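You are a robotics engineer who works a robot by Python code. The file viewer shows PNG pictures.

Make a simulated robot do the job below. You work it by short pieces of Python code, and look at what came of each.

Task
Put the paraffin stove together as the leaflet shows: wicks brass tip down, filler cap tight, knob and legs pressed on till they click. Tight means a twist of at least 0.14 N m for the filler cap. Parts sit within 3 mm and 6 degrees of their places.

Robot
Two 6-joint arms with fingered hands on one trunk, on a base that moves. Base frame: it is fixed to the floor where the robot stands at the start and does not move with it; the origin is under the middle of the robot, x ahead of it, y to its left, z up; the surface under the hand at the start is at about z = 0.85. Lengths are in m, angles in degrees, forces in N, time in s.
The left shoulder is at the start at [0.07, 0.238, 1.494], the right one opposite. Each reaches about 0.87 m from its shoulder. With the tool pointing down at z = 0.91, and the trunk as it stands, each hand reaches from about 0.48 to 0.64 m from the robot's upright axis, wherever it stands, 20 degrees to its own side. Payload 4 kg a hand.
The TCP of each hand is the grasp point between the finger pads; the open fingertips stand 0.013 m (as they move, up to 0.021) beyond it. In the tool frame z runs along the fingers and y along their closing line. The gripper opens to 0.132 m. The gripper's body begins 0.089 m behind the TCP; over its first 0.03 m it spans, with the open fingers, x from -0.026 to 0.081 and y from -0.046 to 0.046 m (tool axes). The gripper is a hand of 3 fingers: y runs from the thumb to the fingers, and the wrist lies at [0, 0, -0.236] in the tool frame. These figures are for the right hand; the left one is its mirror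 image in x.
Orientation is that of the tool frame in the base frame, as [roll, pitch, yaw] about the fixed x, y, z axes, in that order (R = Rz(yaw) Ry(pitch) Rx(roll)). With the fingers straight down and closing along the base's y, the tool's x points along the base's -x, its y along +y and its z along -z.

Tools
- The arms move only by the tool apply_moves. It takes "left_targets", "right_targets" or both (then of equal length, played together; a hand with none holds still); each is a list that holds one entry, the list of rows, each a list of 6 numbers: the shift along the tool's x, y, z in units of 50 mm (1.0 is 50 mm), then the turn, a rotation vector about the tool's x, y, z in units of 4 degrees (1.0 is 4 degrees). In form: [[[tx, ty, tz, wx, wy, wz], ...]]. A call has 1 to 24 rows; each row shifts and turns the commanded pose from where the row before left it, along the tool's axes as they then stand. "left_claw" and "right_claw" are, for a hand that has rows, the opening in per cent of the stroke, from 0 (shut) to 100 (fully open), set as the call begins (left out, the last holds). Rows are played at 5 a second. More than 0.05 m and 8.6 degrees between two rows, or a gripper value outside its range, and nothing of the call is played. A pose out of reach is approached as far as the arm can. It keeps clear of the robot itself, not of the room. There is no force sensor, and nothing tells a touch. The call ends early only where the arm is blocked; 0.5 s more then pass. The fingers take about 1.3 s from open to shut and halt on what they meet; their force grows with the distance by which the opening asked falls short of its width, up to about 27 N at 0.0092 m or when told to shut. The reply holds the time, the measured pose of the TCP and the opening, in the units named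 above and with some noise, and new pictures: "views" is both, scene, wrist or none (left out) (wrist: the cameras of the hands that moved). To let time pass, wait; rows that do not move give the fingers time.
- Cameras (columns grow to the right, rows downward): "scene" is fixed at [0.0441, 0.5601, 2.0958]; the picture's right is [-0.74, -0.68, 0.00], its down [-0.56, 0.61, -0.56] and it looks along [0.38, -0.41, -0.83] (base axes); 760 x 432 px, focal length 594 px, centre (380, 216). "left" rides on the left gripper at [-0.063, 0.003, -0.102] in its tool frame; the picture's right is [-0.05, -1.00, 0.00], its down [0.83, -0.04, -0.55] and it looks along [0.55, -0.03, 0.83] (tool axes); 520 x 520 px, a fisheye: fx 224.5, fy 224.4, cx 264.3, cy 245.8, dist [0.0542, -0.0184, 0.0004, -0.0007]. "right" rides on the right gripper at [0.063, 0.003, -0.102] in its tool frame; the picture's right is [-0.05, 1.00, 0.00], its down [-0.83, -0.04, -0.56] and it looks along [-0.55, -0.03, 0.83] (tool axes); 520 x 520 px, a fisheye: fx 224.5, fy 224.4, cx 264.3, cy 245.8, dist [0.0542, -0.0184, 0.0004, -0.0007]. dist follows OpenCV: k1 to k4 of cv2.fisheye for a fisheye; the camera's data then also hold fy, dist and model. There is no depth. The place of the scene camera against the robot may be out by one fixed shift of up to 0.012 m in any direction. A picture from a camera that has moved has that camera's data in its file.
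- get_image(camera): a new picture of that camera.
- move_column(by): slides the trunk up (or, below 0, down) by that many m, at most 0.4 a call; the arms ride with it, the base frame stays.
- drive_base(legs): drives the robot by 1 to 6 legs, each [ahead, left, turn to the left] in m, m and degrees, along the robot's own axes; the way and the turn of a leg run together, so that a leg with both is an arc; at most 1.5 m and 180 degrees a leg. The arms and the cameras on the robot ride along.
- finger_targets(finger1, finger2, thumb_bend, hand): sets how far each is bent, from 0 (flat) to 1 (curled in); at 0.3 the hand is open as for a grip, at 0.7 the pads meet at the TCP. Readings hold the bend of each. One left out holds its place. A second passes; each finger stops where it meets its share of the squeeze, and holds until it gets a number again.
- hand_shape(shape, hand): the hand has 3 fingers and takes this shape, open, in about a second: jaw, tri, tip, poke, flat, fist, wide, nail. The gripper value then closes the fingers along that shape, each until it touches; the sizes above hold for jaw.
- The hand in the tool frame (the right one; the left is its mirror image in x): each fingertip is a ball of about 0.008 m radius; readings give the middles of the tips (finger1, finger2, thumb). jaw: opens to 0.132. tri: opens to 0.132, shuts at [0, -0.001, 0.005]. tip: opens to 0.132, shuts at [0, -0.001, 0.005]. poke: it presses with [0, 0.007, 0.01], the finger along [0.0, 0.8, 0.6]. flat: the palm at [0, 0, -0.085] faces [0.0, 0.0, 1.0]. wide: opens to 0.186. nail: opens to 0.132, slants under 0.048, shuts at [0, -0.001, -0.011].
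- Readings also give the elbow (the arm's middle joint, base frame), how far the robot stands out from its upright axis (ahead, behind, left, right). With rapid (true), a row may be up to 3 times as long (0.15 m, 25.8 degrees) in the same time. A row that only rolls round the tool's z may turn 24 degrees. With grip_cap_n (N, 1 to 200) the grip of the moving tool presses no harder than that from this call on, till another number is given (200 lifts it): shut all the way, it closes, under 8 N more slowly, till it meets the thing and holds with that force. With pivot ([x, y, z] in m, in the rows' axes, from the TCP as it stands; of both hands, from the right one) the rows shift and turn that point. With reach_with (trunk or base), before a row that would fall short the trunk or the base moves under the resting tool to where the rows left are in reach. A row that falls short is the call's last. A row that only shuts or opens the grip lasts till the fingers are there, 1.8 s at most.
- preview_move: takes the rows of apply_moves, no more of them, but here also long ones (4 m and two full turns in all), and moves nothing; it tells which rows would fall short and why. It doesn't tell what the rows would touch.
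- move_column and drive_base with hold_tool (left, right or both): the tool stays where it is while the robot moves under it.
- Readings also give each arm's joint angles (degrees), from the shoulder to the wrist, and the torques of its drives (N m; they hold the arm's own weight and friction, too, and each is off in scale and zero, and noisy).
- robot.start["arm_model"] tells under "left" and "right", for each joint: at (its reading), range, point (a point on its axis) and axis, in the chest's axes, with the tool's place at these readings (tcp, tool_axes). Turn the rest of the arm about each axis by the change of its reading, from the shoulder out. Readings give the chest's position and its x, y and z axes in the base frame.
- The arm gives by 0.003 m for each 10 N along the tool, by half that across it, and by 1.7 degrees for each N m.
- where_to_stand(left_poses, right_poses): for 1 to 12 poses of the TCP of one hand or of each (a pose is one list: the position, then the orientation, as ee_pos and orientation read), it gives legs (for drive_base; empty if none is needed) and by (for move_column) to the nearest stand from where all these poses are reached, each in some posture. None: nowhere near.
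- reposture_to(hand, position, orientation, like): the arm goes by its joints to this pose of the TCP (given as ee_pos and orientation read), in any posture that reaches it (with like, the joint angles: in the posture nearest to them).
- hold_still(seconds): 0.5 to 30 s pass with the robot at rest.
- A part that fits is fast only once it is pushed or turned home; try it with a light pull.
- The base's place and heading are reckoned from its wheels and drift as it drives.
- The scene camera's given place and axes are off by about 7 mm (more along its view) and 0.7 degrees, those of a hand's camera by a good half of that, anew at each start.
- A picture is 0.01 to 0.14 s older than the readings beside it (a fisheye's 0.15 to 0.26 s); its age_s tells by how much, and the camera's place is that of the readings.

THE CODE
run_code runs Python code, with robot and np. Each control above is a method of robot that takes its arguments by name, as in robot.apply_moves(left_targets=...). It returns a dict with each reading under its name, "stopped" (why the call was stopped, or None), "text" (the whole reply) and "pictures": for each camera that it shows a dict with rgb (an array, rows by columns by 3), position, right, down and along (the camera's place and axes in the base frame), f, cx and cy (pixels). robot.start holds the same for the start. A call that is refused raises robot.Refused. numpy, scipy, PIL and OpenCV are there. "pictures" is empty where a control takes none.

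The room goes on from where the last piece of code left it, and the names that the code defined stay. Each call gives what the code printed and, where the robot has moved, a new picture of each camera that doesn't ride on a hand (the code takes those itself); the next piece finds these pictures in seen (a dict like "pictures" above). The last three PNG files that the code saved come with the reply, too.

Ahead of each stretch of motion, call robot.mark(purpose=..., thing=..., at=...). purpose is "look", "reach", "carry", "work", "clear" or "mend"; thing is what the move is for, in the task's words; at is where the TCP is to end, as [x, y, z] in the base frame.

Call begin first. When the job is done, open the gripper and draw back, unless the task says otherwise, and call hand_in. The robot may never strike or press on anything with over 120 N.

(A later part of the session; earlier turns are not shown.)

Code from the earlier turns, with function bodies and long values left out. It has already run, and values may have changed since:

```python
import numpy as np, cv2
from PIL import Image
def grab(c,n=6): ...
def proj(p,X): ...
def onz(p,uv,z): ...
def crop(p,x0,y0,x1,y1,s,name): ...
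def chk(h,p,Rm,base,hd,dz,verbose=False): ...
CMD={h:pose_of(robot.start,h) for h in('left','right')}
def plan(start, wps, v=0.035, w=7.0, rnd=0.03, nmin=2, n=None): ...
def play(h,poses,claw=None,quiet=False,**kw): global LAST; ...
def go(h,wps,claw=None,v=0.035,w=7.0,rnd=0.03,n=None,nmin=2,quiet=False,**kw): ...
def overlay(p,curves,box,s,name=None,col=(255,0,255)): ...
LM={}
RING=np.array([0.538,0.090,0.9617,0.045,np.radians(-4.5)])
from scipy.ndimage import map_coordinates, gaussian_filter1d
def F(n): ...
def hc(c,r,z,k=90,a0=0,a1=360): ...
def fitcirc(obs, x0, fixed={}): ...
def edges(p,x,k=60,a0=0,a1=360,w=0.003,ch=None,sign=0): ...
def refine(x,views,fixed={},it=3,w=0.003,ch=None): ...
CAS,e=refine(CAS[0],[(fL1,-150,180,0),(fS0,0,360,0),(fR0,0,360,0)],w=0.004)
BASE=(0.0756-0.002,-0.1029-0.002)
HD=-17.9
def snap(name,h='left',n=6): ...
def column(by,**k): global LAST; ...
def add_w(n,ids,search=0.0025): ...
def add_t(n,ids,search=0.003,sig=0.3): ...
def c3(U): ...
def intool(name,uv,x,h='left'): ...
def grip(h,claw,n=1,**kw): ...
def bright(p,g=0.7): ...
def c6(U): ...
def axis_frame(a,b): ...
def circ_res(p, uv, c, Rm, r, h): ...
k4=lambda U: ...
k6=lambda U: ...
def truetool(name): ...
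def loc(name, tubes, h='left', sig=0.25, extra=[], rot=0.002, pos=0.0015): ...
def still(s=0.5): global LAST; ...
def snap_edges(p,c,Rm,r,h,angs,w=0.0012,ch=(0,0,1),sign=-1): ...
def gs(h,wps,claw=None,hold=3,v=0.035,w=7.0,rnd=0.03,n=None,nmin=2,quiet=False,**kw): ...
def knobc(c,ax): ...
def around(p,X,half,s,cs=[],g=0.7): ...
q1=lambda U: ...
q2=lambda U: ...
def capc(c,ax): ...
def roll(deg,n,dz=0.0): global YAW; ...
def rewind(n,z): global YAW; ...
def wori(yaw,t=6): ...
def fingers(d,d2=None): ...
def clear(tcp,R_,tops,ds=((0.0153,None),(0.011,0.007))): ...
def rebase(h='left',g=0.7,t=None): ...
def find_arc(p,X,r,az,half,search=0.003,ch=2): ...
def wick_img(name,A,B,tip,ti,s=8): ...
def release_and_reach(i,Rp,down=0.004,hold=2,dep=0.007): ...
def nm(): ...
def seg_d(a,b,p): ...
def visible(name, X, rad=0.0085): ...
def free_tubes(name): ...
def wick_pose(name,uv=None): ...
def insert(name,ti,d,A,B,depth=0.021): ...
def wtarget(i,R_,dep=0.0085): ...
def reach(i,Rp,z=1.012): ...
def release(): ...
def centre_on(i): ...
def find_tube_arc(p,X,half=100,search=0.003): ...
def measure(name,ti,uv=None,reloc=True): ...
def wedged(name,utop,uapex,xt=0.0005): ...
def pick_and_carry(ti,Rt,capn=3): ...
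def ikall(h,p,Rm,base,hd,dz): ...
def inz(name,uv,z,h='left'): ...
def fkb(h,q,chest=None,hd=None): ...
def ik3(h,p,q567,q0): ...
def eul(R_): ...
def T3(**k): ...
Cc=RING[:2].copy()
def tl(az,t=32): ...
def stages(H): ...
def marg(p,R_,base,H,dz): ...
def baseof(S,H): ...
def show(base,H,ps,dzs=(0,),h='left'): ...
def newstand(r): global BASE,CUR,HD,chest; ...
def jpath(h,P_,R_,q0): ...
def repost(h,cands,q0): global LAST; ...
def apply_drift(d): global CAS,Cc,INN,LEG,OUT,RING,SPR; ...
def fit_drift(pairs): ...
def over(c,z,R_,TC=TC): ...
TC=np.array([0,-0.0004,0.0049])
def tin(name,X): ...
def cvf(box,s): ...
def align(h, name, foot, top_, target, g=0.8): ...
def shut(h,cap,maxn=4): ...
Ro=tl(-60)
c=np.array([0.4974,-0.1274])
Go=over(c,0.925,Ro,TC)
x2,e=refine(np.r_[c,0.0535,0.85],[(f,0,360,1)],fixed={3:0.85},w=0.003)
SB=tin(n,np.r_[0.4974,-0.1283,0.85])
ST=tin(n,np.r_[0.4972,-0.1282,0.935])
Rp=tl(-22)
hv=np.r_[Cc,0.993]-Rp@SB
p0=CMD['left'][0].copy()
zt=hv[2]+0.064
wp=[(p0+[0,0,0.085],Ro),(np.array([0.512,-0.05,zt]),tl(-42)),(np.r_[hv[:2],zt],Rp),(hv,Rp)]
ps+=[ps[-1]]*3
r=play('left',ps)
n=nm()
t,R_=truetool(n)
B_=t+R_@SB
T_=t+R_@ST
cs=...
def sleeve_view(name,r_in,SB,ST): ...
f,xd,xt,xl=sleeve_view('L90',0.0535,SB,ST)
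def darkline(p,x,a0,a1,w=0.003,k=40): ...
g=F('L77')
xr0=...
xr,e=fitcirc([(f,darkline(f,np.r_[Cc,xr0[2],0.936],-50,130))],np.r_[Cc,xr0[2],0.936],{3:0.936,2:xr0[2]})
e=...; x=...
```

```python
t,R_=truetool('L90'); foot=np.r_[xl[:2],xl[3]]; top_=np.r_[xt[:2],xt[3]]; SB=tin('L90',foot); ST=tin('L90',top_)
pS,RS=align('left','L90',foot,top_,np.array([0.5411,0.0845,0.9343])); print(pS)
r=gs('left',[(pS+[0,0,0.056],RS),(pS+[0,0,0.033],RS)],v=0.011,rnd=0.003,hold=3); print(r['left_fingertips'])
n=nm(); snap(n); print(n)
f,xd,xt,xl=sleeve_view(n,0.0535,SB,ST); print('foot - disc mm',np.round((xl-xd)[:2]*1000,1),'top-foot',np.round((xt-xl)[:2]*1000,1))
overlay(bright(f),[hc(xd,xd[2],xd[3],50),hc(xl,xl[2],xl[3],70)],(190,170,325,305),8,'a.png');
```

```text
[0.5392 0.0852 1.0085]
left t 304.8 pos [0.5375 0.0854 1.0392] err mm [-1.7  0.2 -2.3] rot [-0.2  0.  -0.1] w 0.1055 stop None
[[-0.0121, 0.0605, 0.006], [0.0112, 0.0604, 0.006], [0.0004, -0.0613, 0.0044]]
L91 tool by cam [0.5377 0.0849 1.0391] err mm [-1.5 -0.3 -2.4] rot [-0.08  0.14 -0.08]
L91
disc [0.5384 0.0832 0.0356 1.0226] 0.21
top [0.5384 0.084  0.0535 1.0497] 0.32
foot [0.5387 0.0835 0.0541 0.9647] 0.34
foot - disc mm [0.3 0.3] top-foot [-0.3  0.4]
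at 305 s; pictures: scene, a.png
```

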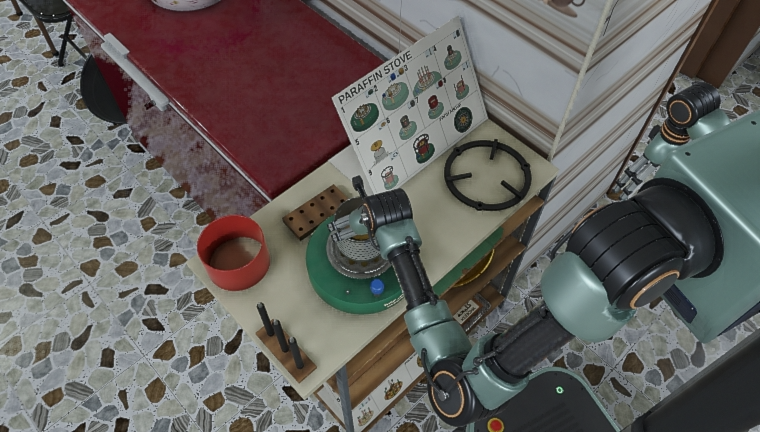

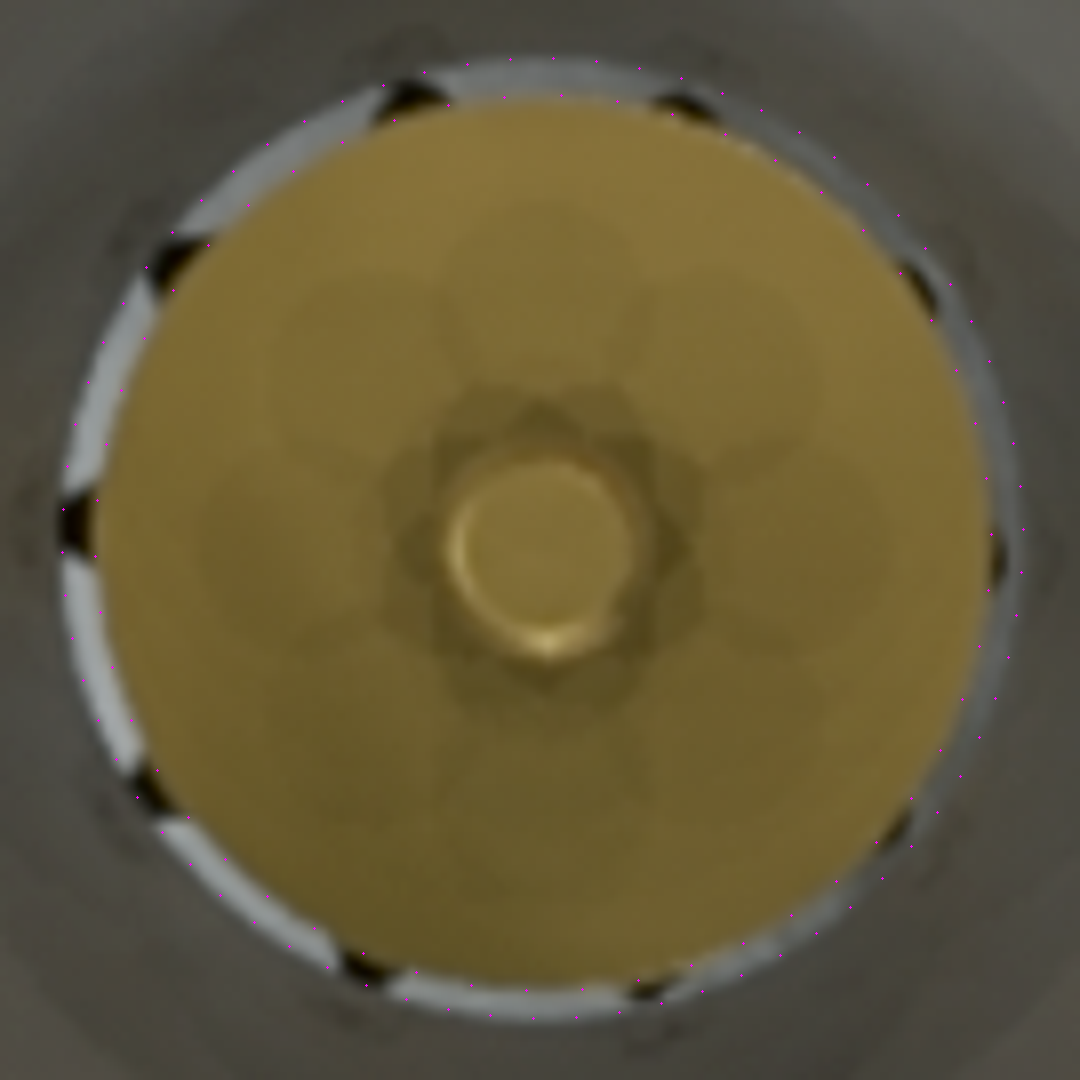

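```python
p0=CMD['left'][0].copy(); dxy=np.array([0.0005,0.001]); D=0.9343-0.9647
ps=[(p0+np.r_[dxy,z],RS) for z in (-0.0003,-0.002,-0.005,-0.010,-0.017,-0.023,-0.027,D,D-0.001,D-0.001,D-0.001)]
r=play('left',ps); print(r['left_fingertips'],r['left_joint torques'])
n=nm(); f=snap(n); print(n); t,R_=truetool(n); print('foot by hand',t+R_@SB)
xd,e=refine(np.r_[Cc,0.0359,1.0226],[(f,0,360,-1)],fixed={3:1.0226},w=0.004,ch=(1,0,-1)); print('disc',xd,e)
xt,e=refine(np.r_[Cc,0.0535,1.0193],[(f,0,360,1)],fixed={3:1.0193},w=0.003); print('top',xt,e)
overlay(bright(f),[hc(xd,xd[2],xd[3],50),hc(xt,xt[2],xt[3],70)],(110,90,410,390),4,'a.png');
s_=grab('scene',6); crop(s_,320,190,410,280,10,'b.png')
```

```text
left t 307.0 pos [0.5391 0.0853 1.0098] err mm [-0.6 -0.9 -0.3] rot [-0.1  0.1 -0.2] w 0.1054 stop None
[[-0.0121, 0.0605, 0.006], [0.0112, 0.0604, 0.006], [0.0004, -0.0613, 0.0044]] [7.55, 5.44, 0.22, 5.96, -0.09, 0.5, 0.09]
L92 tool by cam [0.5395 0.0855 1.0094] err mm [-0.2 -0.7 -0.7] rot [-0.03  0.1  -0.05]
L92
foot by hand [0.5407 0.0844 0.935 ]
disc [0.539  0.0819 0.0359 1.0226] 0.08
top [0.5402 0.0849 0.0539 1.0193] 0.41
at 307 s; pictures: scene, a.png, b.png
```

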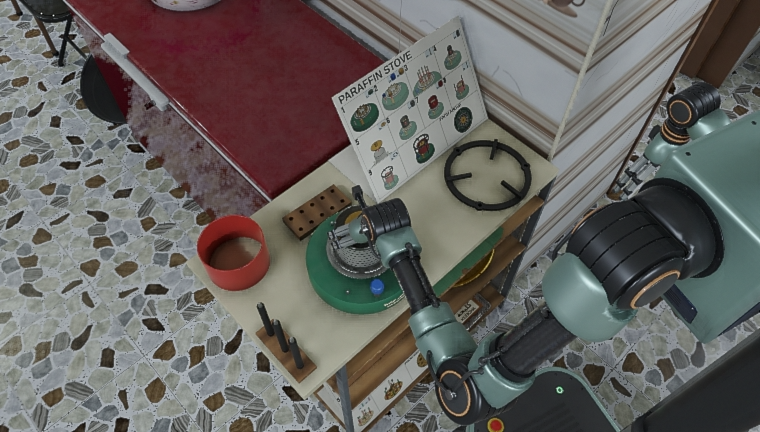

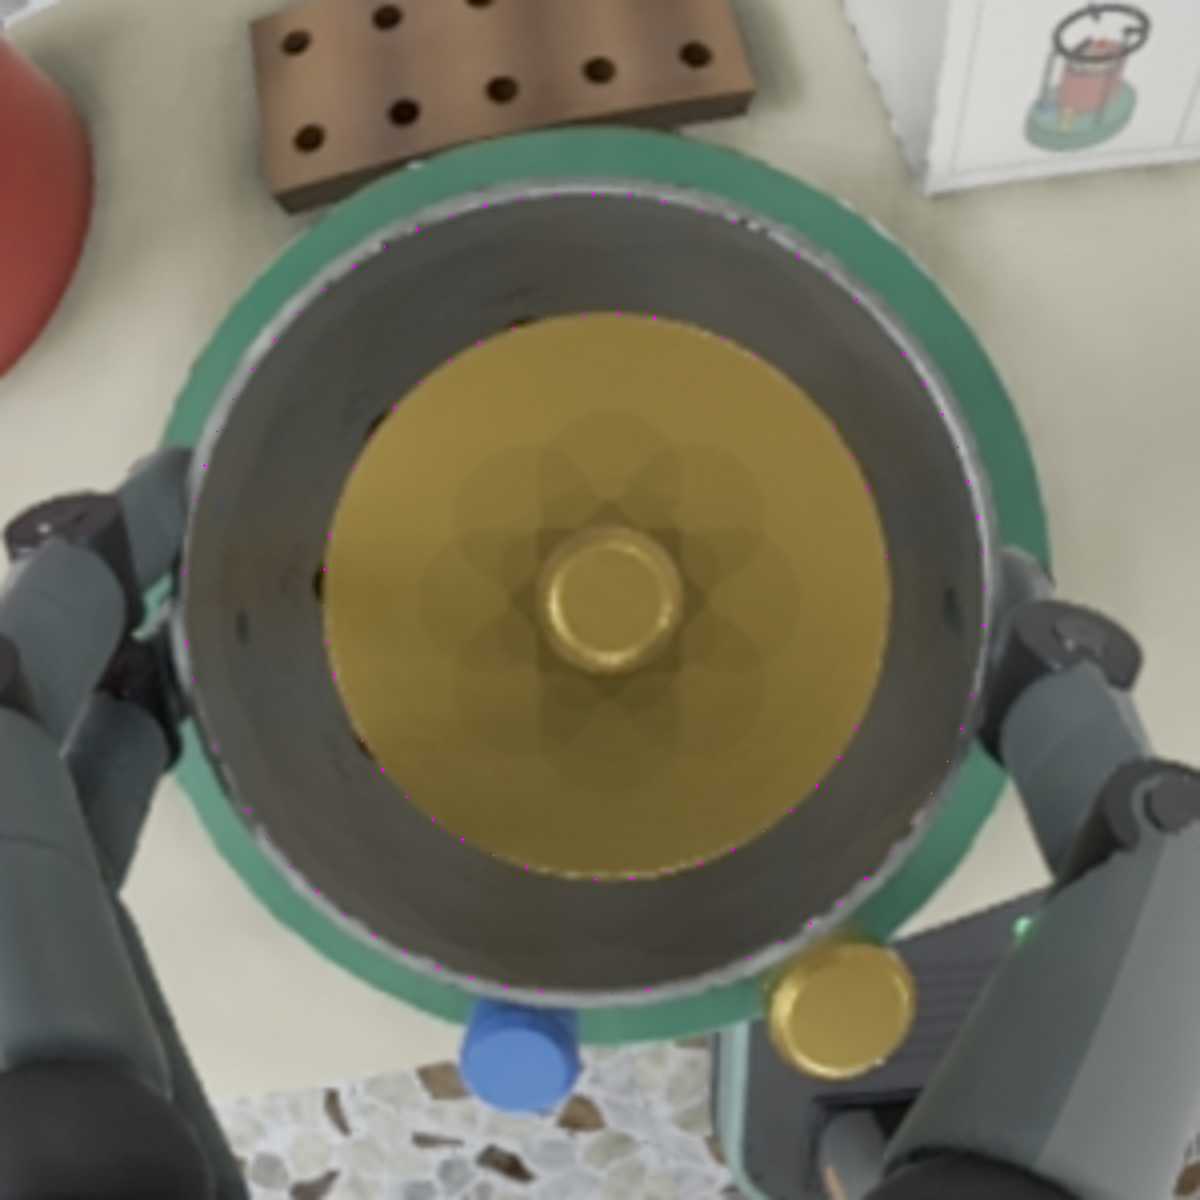

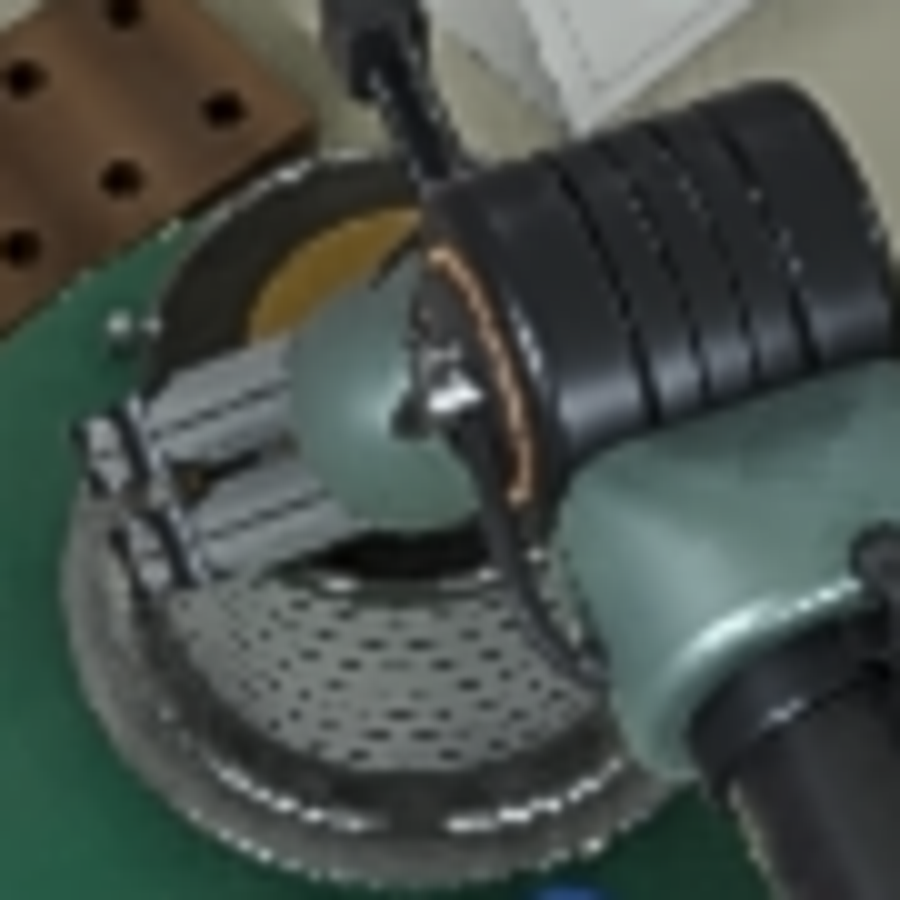

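```python
p0=CMD['left'][0].copy()
robot.mark(purpose='clear',thing='outer sleeve',at=(p0+[0,0,0.1]).tolist())
r=play('left',[(p0+[0,0,0.0005],RS)],claw=100,quiet=True); print(r['left_fingertips'])
r=gs('left',[(p0+[0,0,0.10],RS)],v=0.03,hold=2)
n=nm(); f=snap(n); print(n); t,R_=truetool(n)
xd,e=refine(np.r_[Cc,0.0359,1.0226],[(f,0,360,-1)],fixed={3:1.0226},w=0.004,ch=(1,0,-1)); print('disc',xd,e)
xt,e=refine(np.r_[Cc,0.0535,1.0193],[(f,0,360,1)],fixed={3:1.0193},w=0.003); print('top',xt,e)
xf,e=refine(np.r_[Cc,0.080,0.9343],[(f,0,360,-1)],fixed={3:0.9343},w=0.003,ch=(1,-1,0)); print('flange',xf,e)
for k in (n,'L92','L77','L87'): print(k,'tank',refine(np.r_[Cc,0.126,0.90],[(F(k),-60,30,1),(F(k),130,175,1)],fixed={3:0.90},w=0.004,ch=(1,-1,0)))
overlay(bright(f),[hc(xd,xd[2],xd[3],50),hc(xt,xt[2],xt[3],70),hc(xf,xf[2],xf[3],70)],(160,135,360,335),6,'a.png');
```

```text
[[-0.0117, 0.0738, 0.0047], [0.0122, 0.0743, 0.0048], [0.0006, -0.0751, 0.004]]
left t 309.9 pos [0.5384 0.0871 1.1109] err mm [-1.3  0.9  0.8] rot [-0.2  0.  -0.2] w 0.1313 stop None
L93 tool by cam [0.5382 0.0885 1.111 ] err mm [-1.5  2.3  0.9] rot [-0.08  0.15 -0.07]
L93
disc [0.5391 0.0838 0.0365 1.0226] 0.2
top [0.5404 0.0863 0.054  1.0193] 0.21
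flange [0.5402 0.0853 0.0805 0.9343] 0.35
L93 tank (array([0.54  , 0.0862, 0.1291, 0.9   ]), 0.72)
L92 tank (array([0.5403, 0.0841, 0.1287, 0.9   ]), 0.81)
L77 tank (array([0.5403, 0.0859, 0.1287, 0.9   ]), 0.8)
L87 tank (array([0.5392, 0.0863, 0.1291, 0.9   ]), 0.87)
at 310 s; pictures: scene, a.png
```

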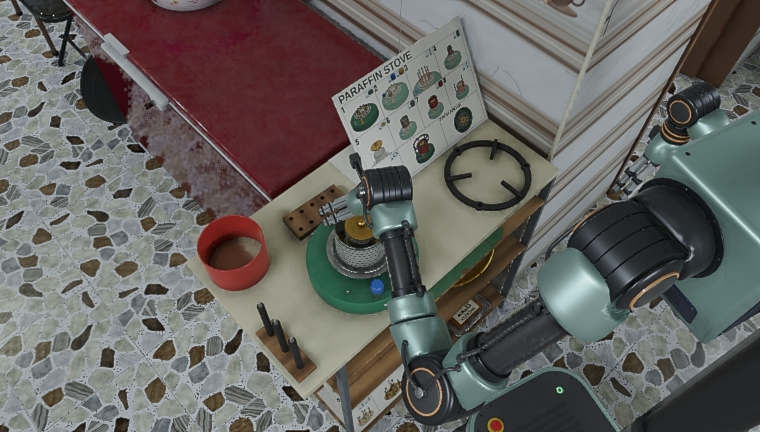

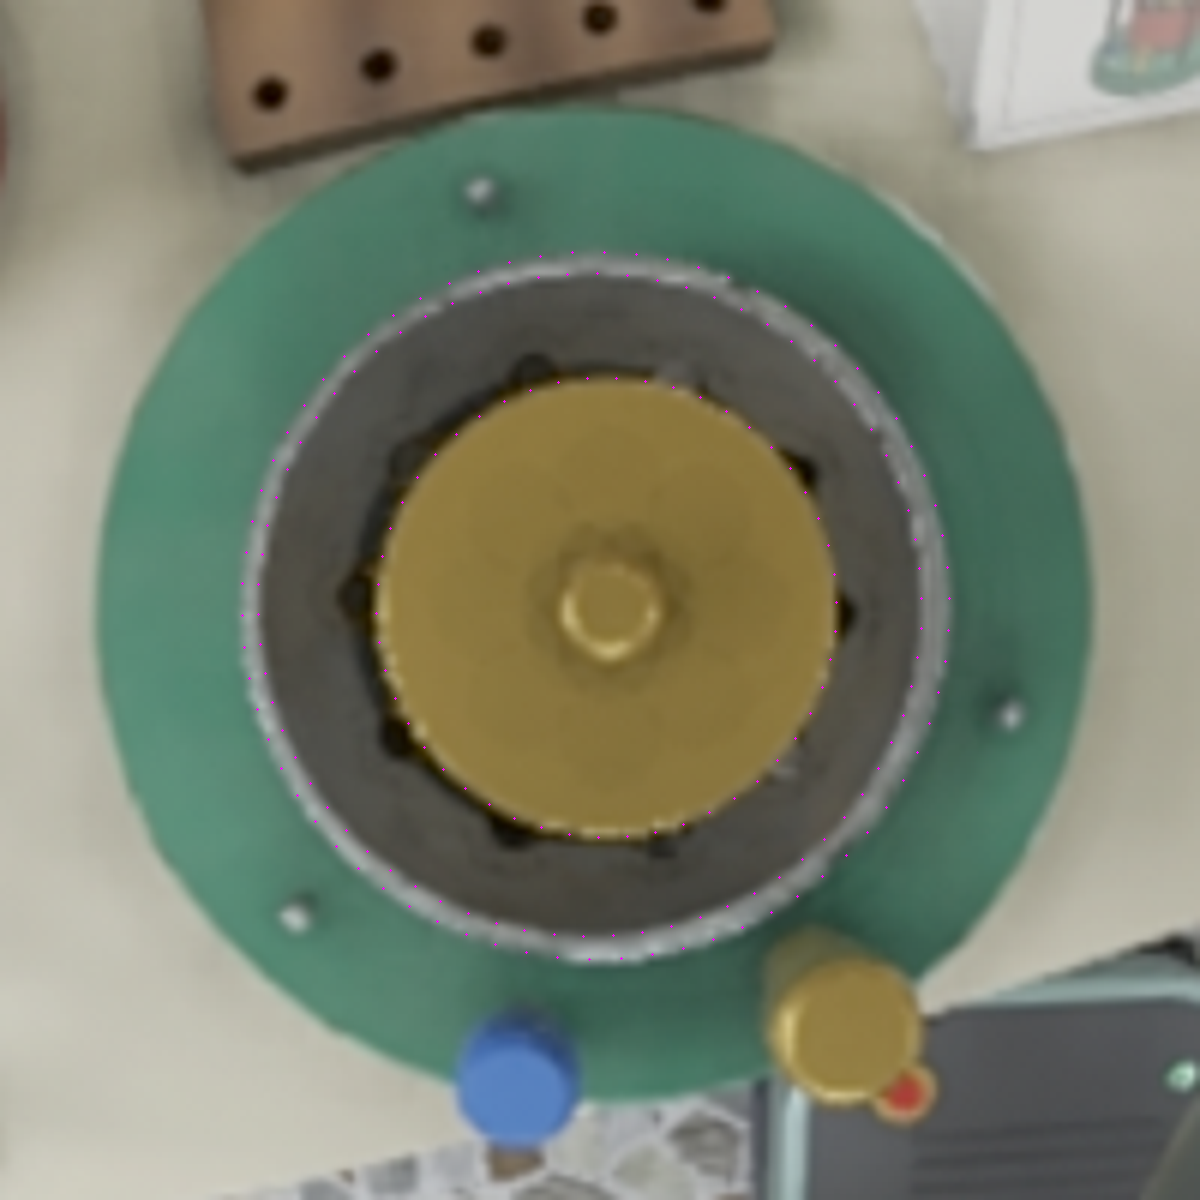

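```python
for k in ('L91','L92','L93','L87'):
    g=F(k); xd_,e=refine(np.r_[0.539,0.083,0.0359,1.0226],[(g,0,360,-1)],fixed={3:1.0226},w=0.003,ch=(1,0,-1))
    U=darkline(dict(g,rgb=255-g['rgb']),np.r_[xd_[:2],0.0062,1.0385],0,360,w=0.0014); xk,e2=fitcirc([(g,U)],np.r_[xd_[:2],0.0062,1.0385],{3:1.0385})
    print(k,'cam',g['position'].round(4),'disc',xd_,e,'knob',xk,e2,'knob-disc mm',np.round((xk-xd_)[:2]*1000,1))
g=F('L93'); cv=cvf((160,135),6); st_=np.array([onz(g,cv(u_),0.9148) for u_ in ((480,189),(295,915),(1009,714))]); print(st_,st_.mean(0),np.linalg.norm(st_[:,:2]-st_.mean(0)[:2],axis=1))
s_=grab('scene',8); crop(s_,330,195,400,275,12,'b.png')
Image.fromarray(np.hstack([around(F('L92'),[0.539,0.082,1.03],30,12,g=0.9),around(F('L93'),[0.539,0.0838,1.03],20,18,g=0.9)])).save('a.png')
```

```text
L91 cam [0.539  0.0821 1.163 ] disc [0.5384 0.0832 0.0357 1.0226] 0.21 knob [0.5379 0.0837 0.0054 1.0385] 0.32 knob-disc mm [-0.5  0.5]
L92 cam [0.5407 0.0826 1.1333] disc [0.539  0.0819 0.0359 1.0226] 0.08 knob [0.5387 0.0818 0.0058 1.0385] 0.22 knob-disc mm [-0.3 -0.1]
L93 cam [0.5395 0.0857 1.2349] disc [0.5391 0.0838 0.0365 1.0226] 0.21 knob [0.5386 0.0838 0.0057 1.0385] 0.26 knob-disc mm [-0.5 -0. ]
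L87 cam [0.5987 0.0795 1.1692] disc [0.5379 0.0836 0.0363 1.0226] 0.29 knob [0.5384 0.0834 0.0063 1.0385] 0.4 knob-disc mm [ 0.4 -0.2]
[[ 0.6456  0.0782  0.9148]
 [ 0.4936  0.18    0.9148]
 [ 0.4819 -0.0016  0.9148]] [0.5404 0.0855 0.9148] [0.1055 0.1054 0.105 ]
at 310 s; pictures: b.png, a.png
```

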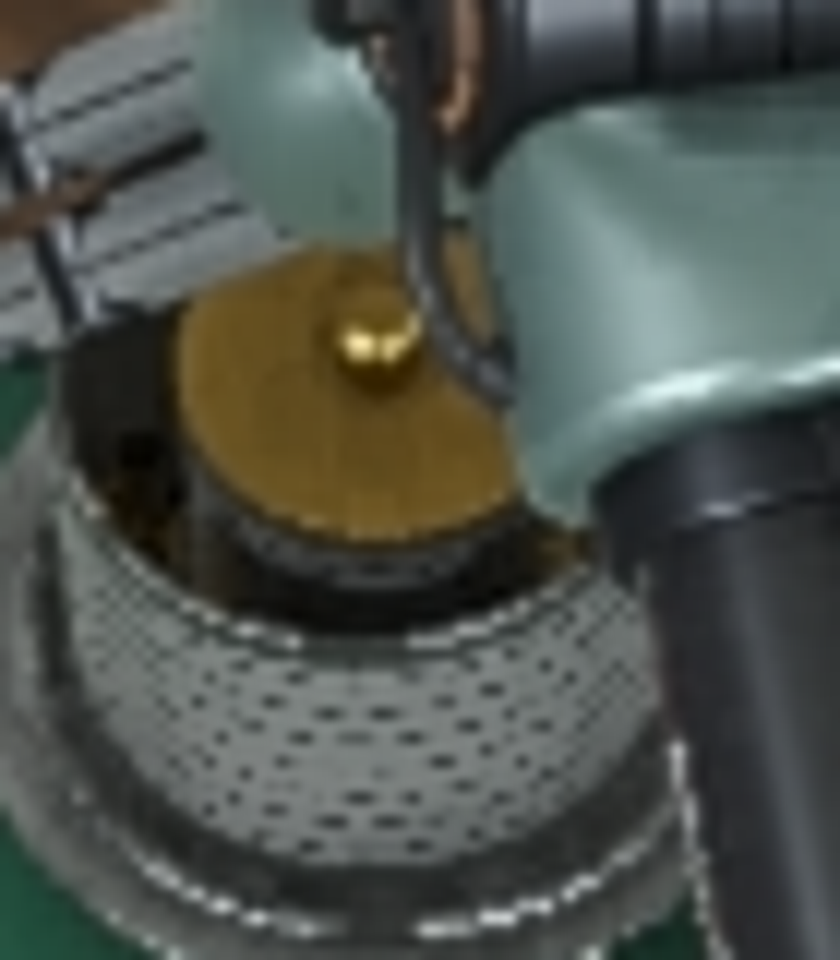

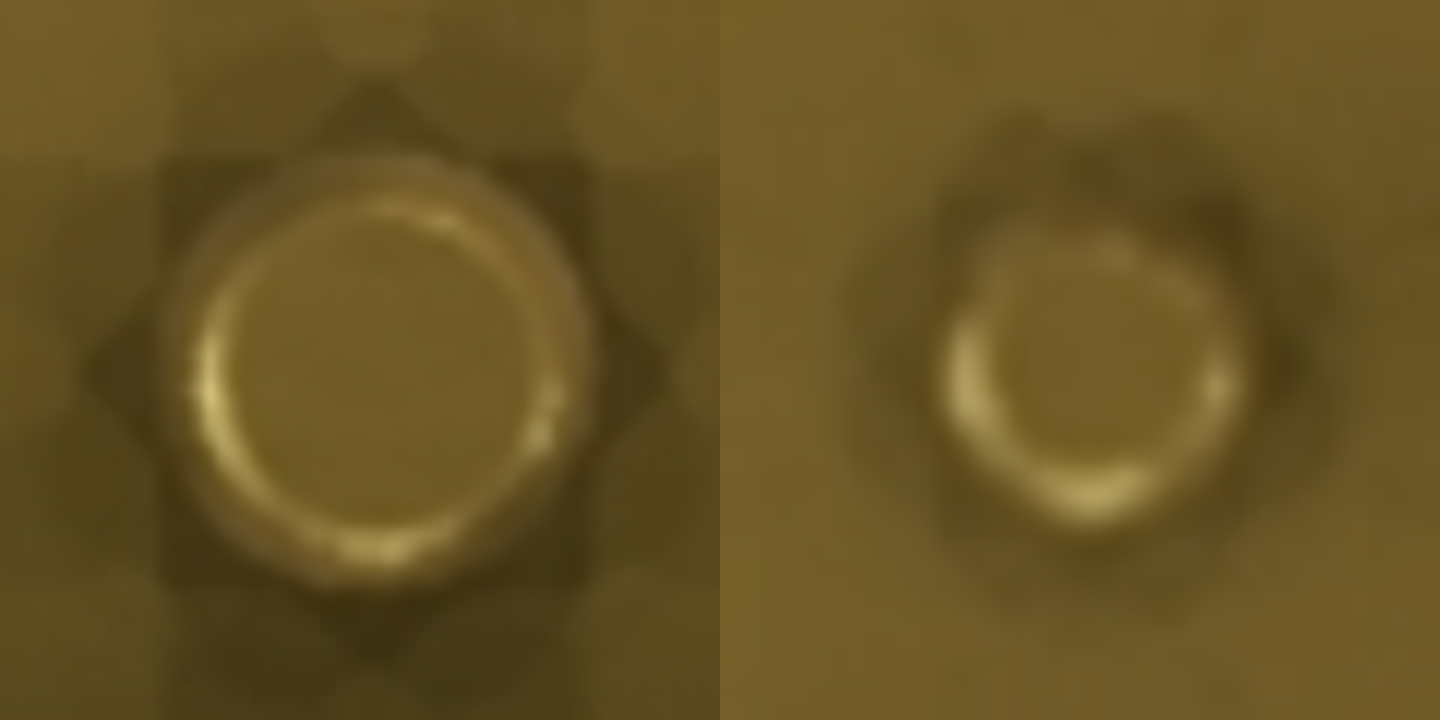

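```python
print(CAS)
Rq=tl(10); TW=np.array([0,-0.0004,0.002]); Gc=over(CAS,0.932,Rq,TW); print(Gc)
mid=np.array([0.70,0.25,1.145])
show(BASE,HD,[(mid,tl(5))],(0,))
show(BASE,HD,[(mid-[0,0,0.16],tl(5)),(Gc+[0,0,0.04],Rq),(Gc,Rq),(np.array([0.70,0.24,1.10]),tl(3)),([*Cc,1.14],tl(-10)),([*Cc,1.014],tl(-10))],(-0.14,-0.16,-0.18))
for z in (0.98,0.932):
    m,q,el=chk('left',np.r_[Gc[:2],z],Rq,BASE,HD,-0.16); print(el)
```

```text
[0.7604 0.2799 0.0708 0.9444]
[0.7593 0.2801 0.932 ]
[0.7   0.25  1.145] [ 0.53  0.05 -0.85]  | dz 0.00 m   41 [ 25  41  76  29 -74 105]
[0.7   0.25  0.985] [ 0.53  0.05 -0.85]  | dz -0.14 m   44 [ 24  39  74  28 -71 105] | dz -0.16 m   41 [ 25  41  76  29 -74 105] | dz -0.18 m   38 [ 26  42  78  30 -77 106]
[0.759 0.28  0.972] [ 0.52  0.09 -0.85]  | dz -0.14 m   27 [ 42  34  47  21 -62  98] | dz -0.16 m   30 [ 42  35  50  21 -65  98] | dz -0.18 m   33 [ 42  36  53  21 -68  99]
[0.759 0.28  0.932] [ 0.52  0.09 -0.85]  | dz -0.14 m   18 [ 43  32  38  20 -55  96] | dz -0.16 m   23 [ 42  33  43  20 -59  97] | dz -0.18 m   27 [ 42  34  47  21 -62  98]
[0.7  0.24 1.1 ] [ 0.53  0.03 -0.85]  | dz -0.14 m   29 [ 32  44  83  32 -86 105] | dz -0.16 m   26 [ 35  44  83  32 -89 105] | dz -0.18 m   24 [ 37  44  83  32 -91 104]
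[0.541 0.084 1.14 ] [ 0.52 -0.09 -0.85]  | dz -0.14 m    6 [  21   37  125   33 -109  118] | dz -0.16 m    3 [  24   37  125   35 -112  118] | dz -0.18 m   -1 [  27   37  125   36 -115  118]
[0.541 0.084 1.014] [ 0.52 -0.09 -0.85]  | dz -0.14 m   25 [  4  31 119  22 -90 113] | dz -0.16 m   22 [  6  32 121  24 -93 114] | dz -0.18 m   19 [  8  33 122  26 -96 115]
[0.3205 0.234  1.1615]
[0.322  0.2231 1.157 ]
at 310 s; pictures: none, as the robot has not moved
```

```python
robot.mark(purpose='reach',thing='casing',at=Gc.tolist())
mid=np.array([0.715,0.258,1.125])
r=go('left',[(mid,tl(7))],v=0.036)
r=robot.hand_shape(shape='wide',hand='left'); LAST=r; print(r['left_fingertips'],r['left_width'])
r=column(-0.14); rebase(g=0.6)
r=gs('left',[(Gc+[0,0,0.036],Rq)],v=0.022); print(r['left_joint angles'])
n=nm(); f=snap(n); print(n); t,R_=truetool(n)
x,e=refine(np.r_[CAS[:2],0.0705,0.945],[(f,0,360,0)],fixed={3:0.945},w=0.005); print(x,e)
x2,e=refine(np.r_[CAS[:2],0.0705,0.85],[(f,0,360,1)],fixed={3:0.85},w=0.005,ch=(1,-1,0)); print(x2,e)
cs=[hc(x,x[2],0.945,60),hc(x2,x2[2],0.85,40)]+[t+R_@np.array(a) for a in r['left_fingertips']]
overlay(bright(f),cs,(60,40,460,440),3,'a.png');
```

```text
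left t 312.6 pos [0.7146 0.2573 1.1236] err mm [-0.4 -0.7 -1.4] rot [ 0.   0.4 -0.1] w 0.1313 stop None
[[-0.0121, 0.1006, -0.0107], [0.0128, 0.0995, -0.0109], [0.0003, -0.1013, -0.0144]] 0.1837
chest 1.4935 -> 1.3543 [-0.8, 0.14]
left t 315.8 pos [0.714  0.2571 0.9843] err mm [-1.  -0.9 -0.7] rot [-0.   0.4 -0.2] w 0.1844 stop None
left t 317.4 pos [0.7598 0.2803 0.9677] err mm [ 0.5  0.2 -0.3] rot [ 0.1  0.  -0. ] w 0.1844 stop None
[40.3, 35.3, 0.0, 48.2, 22.0, -61.9, 98.1]
L94 tool by cam [0.7595 0.2798 0.9669] err mm [ 0.2 -0.4 -1.1] rot [ 0.02 -0.08 -0.21]
L94
[0.7587 0.2794 0.0729 0.945 ] 0.81
[0.7587 0.28   0.0713 0.85  ] 0.52
at 317 s; pictures: scene, a.png
```

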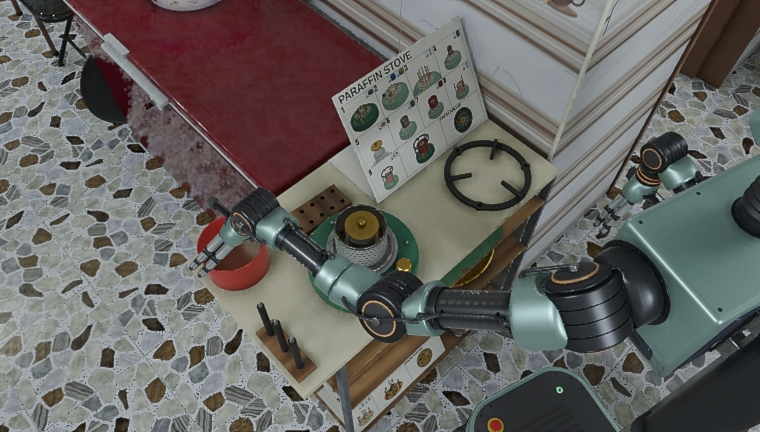

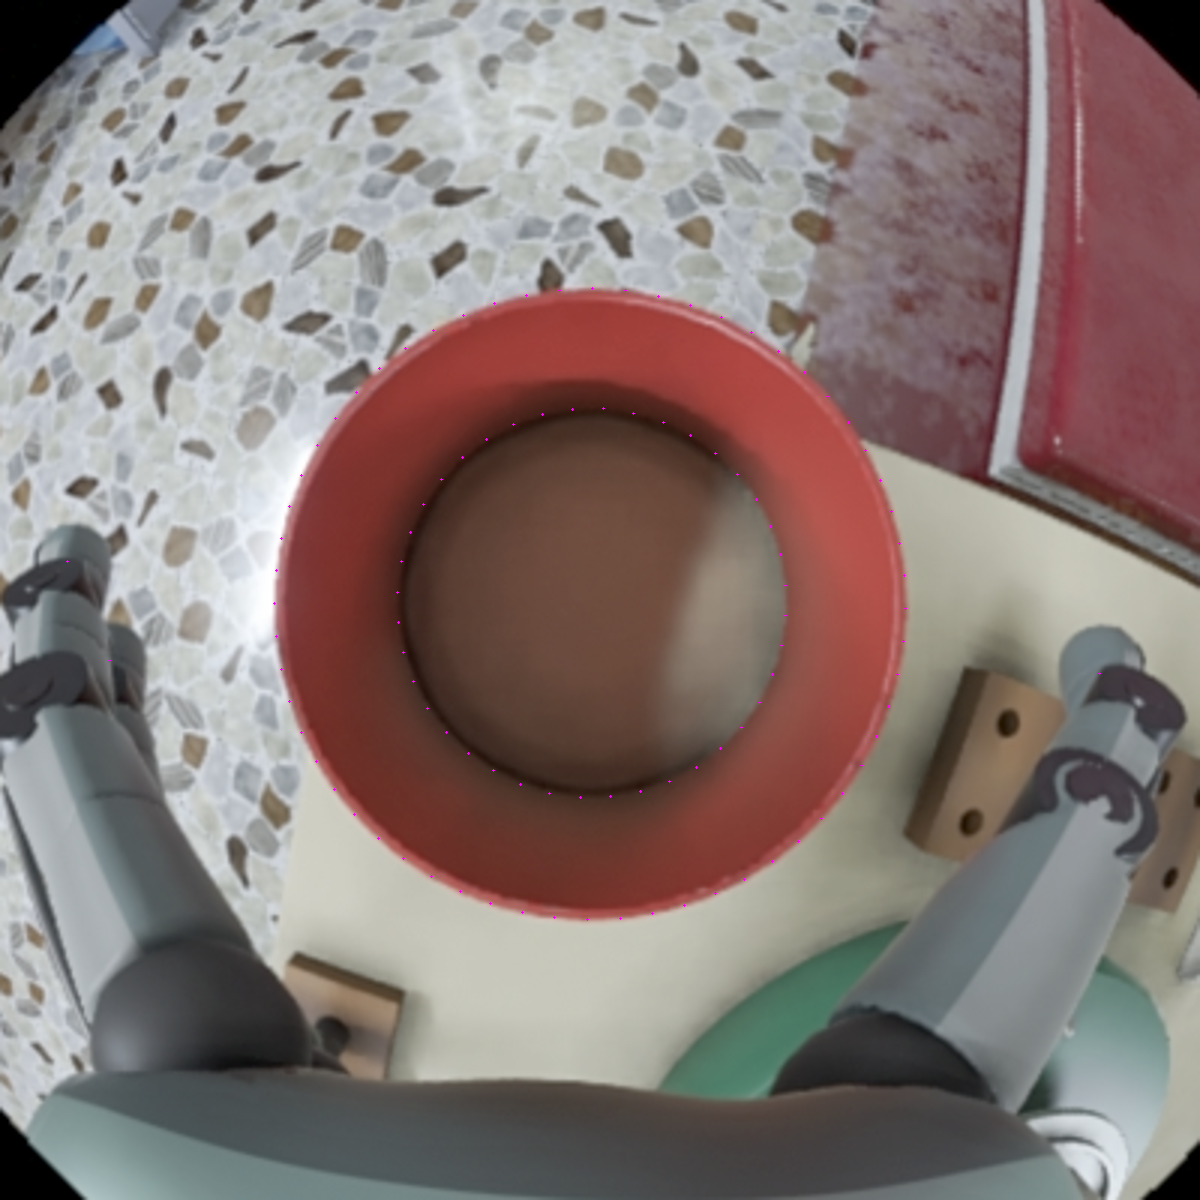

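```python
c=np.array([0.7587,0.2797]); TW=np.array([0,-0.0004,0.001]); Gc=over(c,0.932,Rq,TW)
rebase(g=0.8,t=truetool('L94')[0])
r=go('left',[(Gc+[0,0,0.012],Rq),(Gc,Rq)],v=0.018,rnd=0.005,quiet=True,claw=90); print(r['left_fingertips'],r['left_width'])
r,g=shut('left',12); print(r['left_fingertips'],r['left_width'])
n=nm(); f=snap(n); print(n); t,R_=truetool(n)
x,e=refine(np.r_[c,0.073,0.945],[(f,-40,60,-1),(f,140,250,-1)],fixed={3:0.945},w=0.003,ch=(1,-1,0)); print(x,e)
x2,e=refine(np.r_[c,0.0708,0.85],[(f,0,360,1)],fixed={3:0.85},w=0.003,ch=(1,-1,0)); print(x2,e)
cs=[hc(x,x[2],0.945,60),hc(x2,x2[2],0.85,40)]+[t+R_@np.array(a) for a in r['left_fingertips']]
overlay(bright(f),cs,(60,40,460,440),3,'a.png');
```

```text
[[-0.012, 0.0917, -0.0065], [0.012, 0.0915, -0.0062], [-0.0006, -0.0933, -0.0077]] 0.1657
gap 0.1614 320.0
[[-0.0121, 0.0797, 0.0004], [0.0119, 0.0809, 0.0009], [0.0011, -0.0811, 0.0005]] 0.1505
L95 tool by cam [0.7573 0.2796 0.9322] err mm [-0.8 -0.4  0.2] rot [-0.05  0.02 -0.19]
L95
[0.758  0.2788 0.0725 0.945 ] 0.13
[0.7582 0.2793 0.0709 0.85  ] 0.38
at 320 s; pictures: scene, a.png
```

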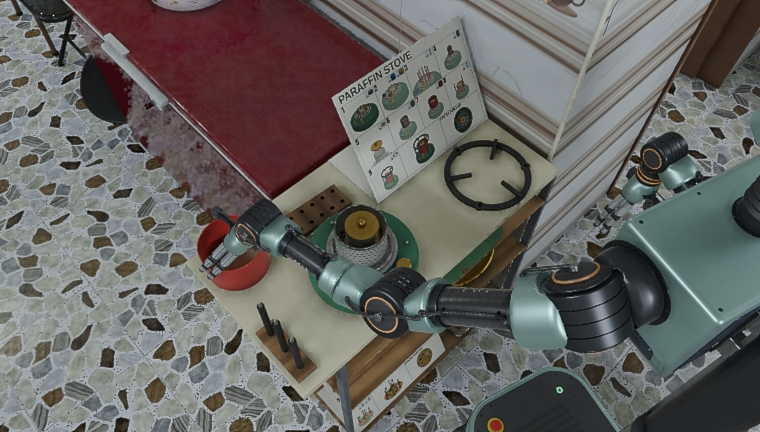

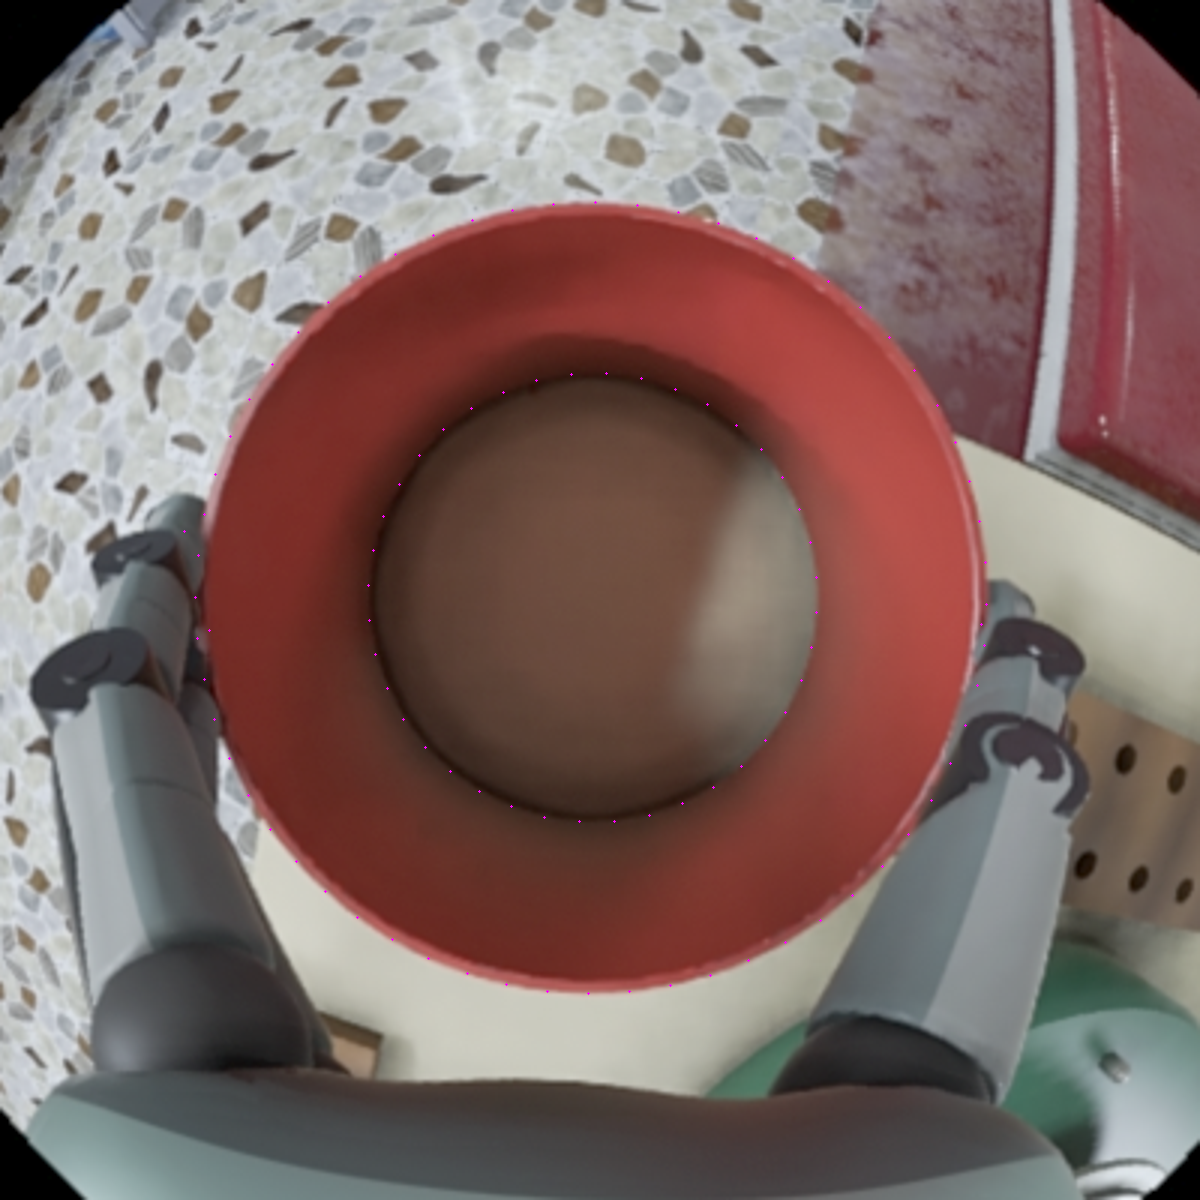

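```python
SB=tin(n,np.r_[0.7581,0.2791,0.85]); ST=tin(n,np.r_[0.758,0.2789,0.945]); print(SB,ST)
robot.mark(purpose='carry',thing='casing',at=[*Cc,1.016])
p0=CMD['left'][0].copy()
r=play('left',[(p0+[0,0,z],Rq) for z in (0,0.0005,0.003,0.008,0.014,0.017)]); print(r['left_fingertips'],r['left_width'],r['left_joint torques'])
n=nm(); f=snap(n,n=3); print(n); t,R_=truetool(n); B_=t+R_@SB; T_=t+R_@ST
x,e=refine(np.r_[T_[:2],0.0725,T_[2]],[(f,-40,60,-1),(f,140,250,-1)],fixed={2:0.0725},w=0.003,ch=(1,-1,0)); print(x,e,T_)
overlay(bright(f),[hc(T_,0.0725,T_[2],60),hc(B_,0.0708,B_[2],40)],(60,40,460,440),3,'a.png');
```

```text
[ 0.0429 -0.0006  0.0701] [-0.0073 -0.0008 -0.0106]
left t 321.7 pos [0.7586 0.2807 0.9469] err mm [ 0.5  0.7 -2.1] rot [-0.   0.1 -0.1] w 0.1488 stop None
[[-0.0121, 0.0797, 0.0004], [0.0117, 0.0821, 0.0], [0.0011, -0.0811, 0.0005]] 0.1488 [14.68, 8.88, 0.18, 6.47, -0.06, 0.66, 0.07]
L96 tool by cam [0.7577 0.2797 0.9478] err mm [-0.4 -0.3 -1.2] rot [-0.09  0.16 -0.11]
L96
[0.7585 0.2794 0.0725 0.9602] 0.11 [0.7584 0.279  0.9606]
at 322 s; pictures: scene, a.png
```

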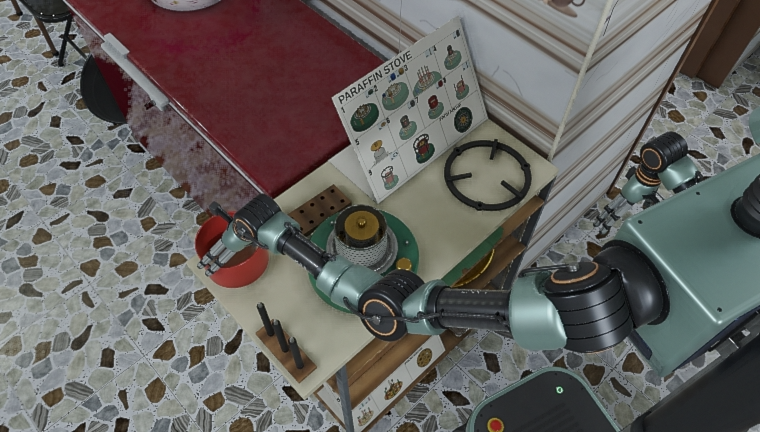

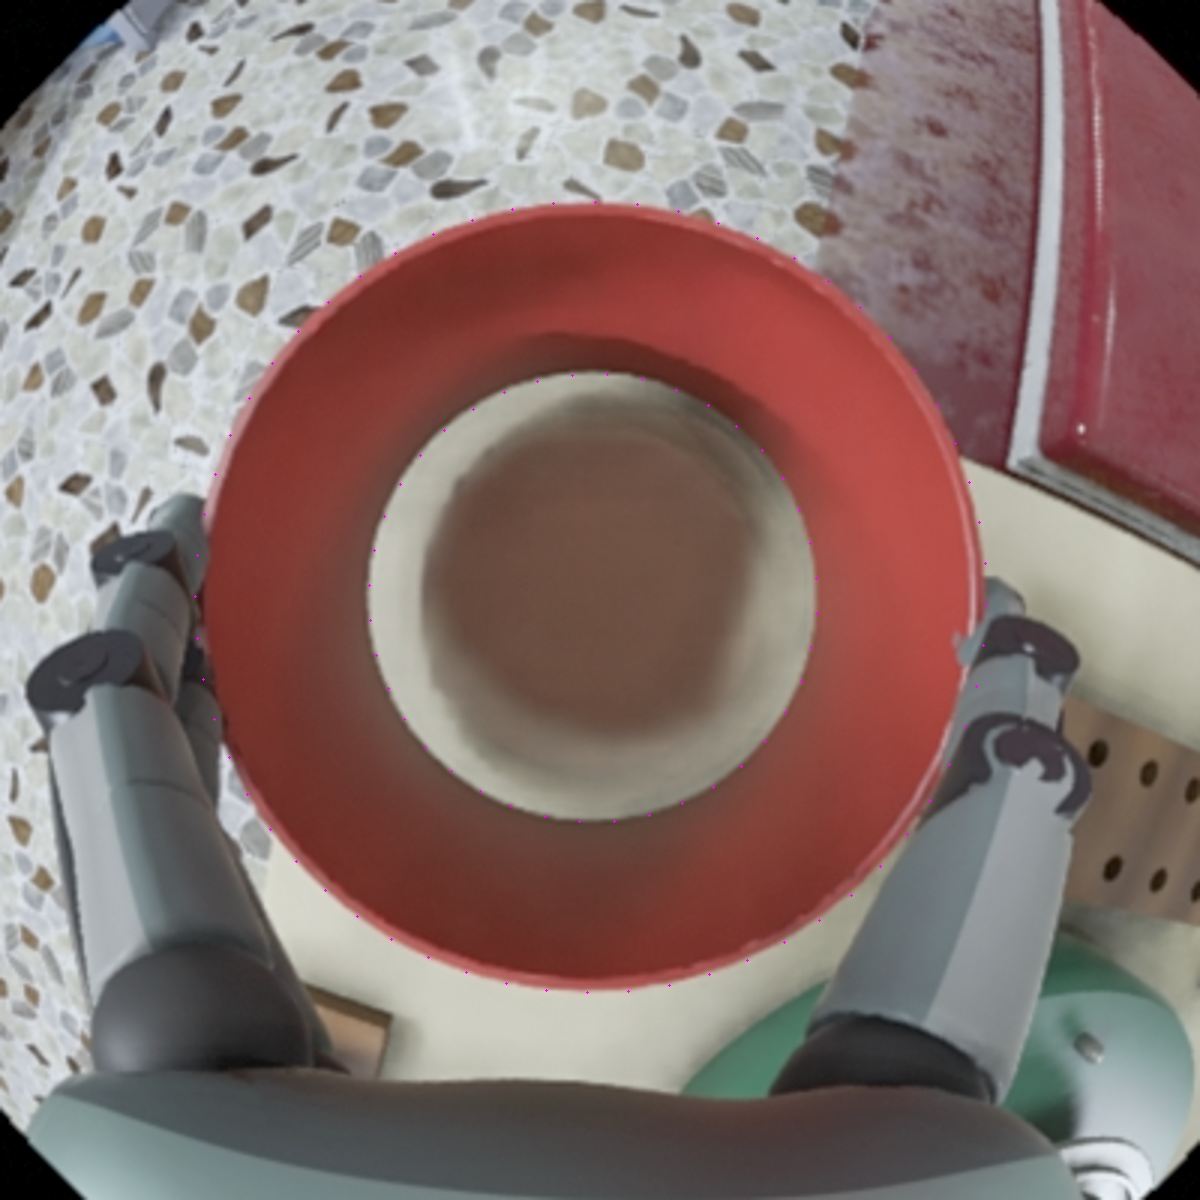

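```python
r=column(0.08); rebase(g=0.6); print(r['left_fingertips'])
Cc=np.array([0.5404,0.085]); Rp=tl(-10); hv=np.r_[Cc,0.951]-Rp@SB; print(hv); zt=hv[2]+0.103
p0=CMD['left'][0].copy()
wp=[(np.array([0.69,0.22,zt]),tl(3)),(np.r_[hv[:2],zt],Rp),(hv,Rp)]
ps=plan(CMD['left'],wp,v=0.028,rnd=0.028); ps+=[ps[-1]]*3
for p,R_ in ps: 
    b=p+R_@SB; dist=np.linalg.norm(b[:2]-Cc); assert b[2]>1.046 or dist>0.14 or dist<0.006,(b,dist)
print(len(ps)); r=play('left',ps); print(r['left_fingertips'],r['left_joint angles'])
n=nm(); f=snap(n); print(n); t,R_=truetool(n); B_=t+R_@SB; T_=t+R_@ST
overlay(bright(f),[hc(T_,0.0725,T_[2],60),hc(B_,0.0708,B_[2],60),hc(Cc,0.054,1.0193,50)],(110,90,410,390),4,'a.png');
```

```text
chest 1.355 -> 1.4307 [-0.88, 0.06]
left t 323.2 pos [0.758  0.2795 1.0277] err mm [-0.1 -0.5 -1.3] rot [-0.   0.1 -0.1] w 0.1493 stop None
[[-0.0121, 0.0797, 0.0004], [0.0118, 0.0812, 0.0013], [0.0011, -0.0811, 0.0005]]
[0.5398 0.0857 1.0332]
23
left t 327.9 pos [0.5386 0.0862 1.0339] err mm [-1.2  0.5  0.7] rot [ 0.2  0.2 -0.2] w 0.1476 stop None
[[-0.0115, 0.08, 0.0018], [0.0118, 0.0812, 0.0013], [-0.0003, -0.0796, 0.0003]] [-1.3, 28.9, 0.0, 114.9, 19.2, -80.6, 111.0]
L97 tool by cam [0.5395 0.0863 1.0338] err mm [-0.3  0.6  0.6] rot [ 0.1   0.17 -0.29]
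L97
at 328 s; pictures: scene, a.png
```

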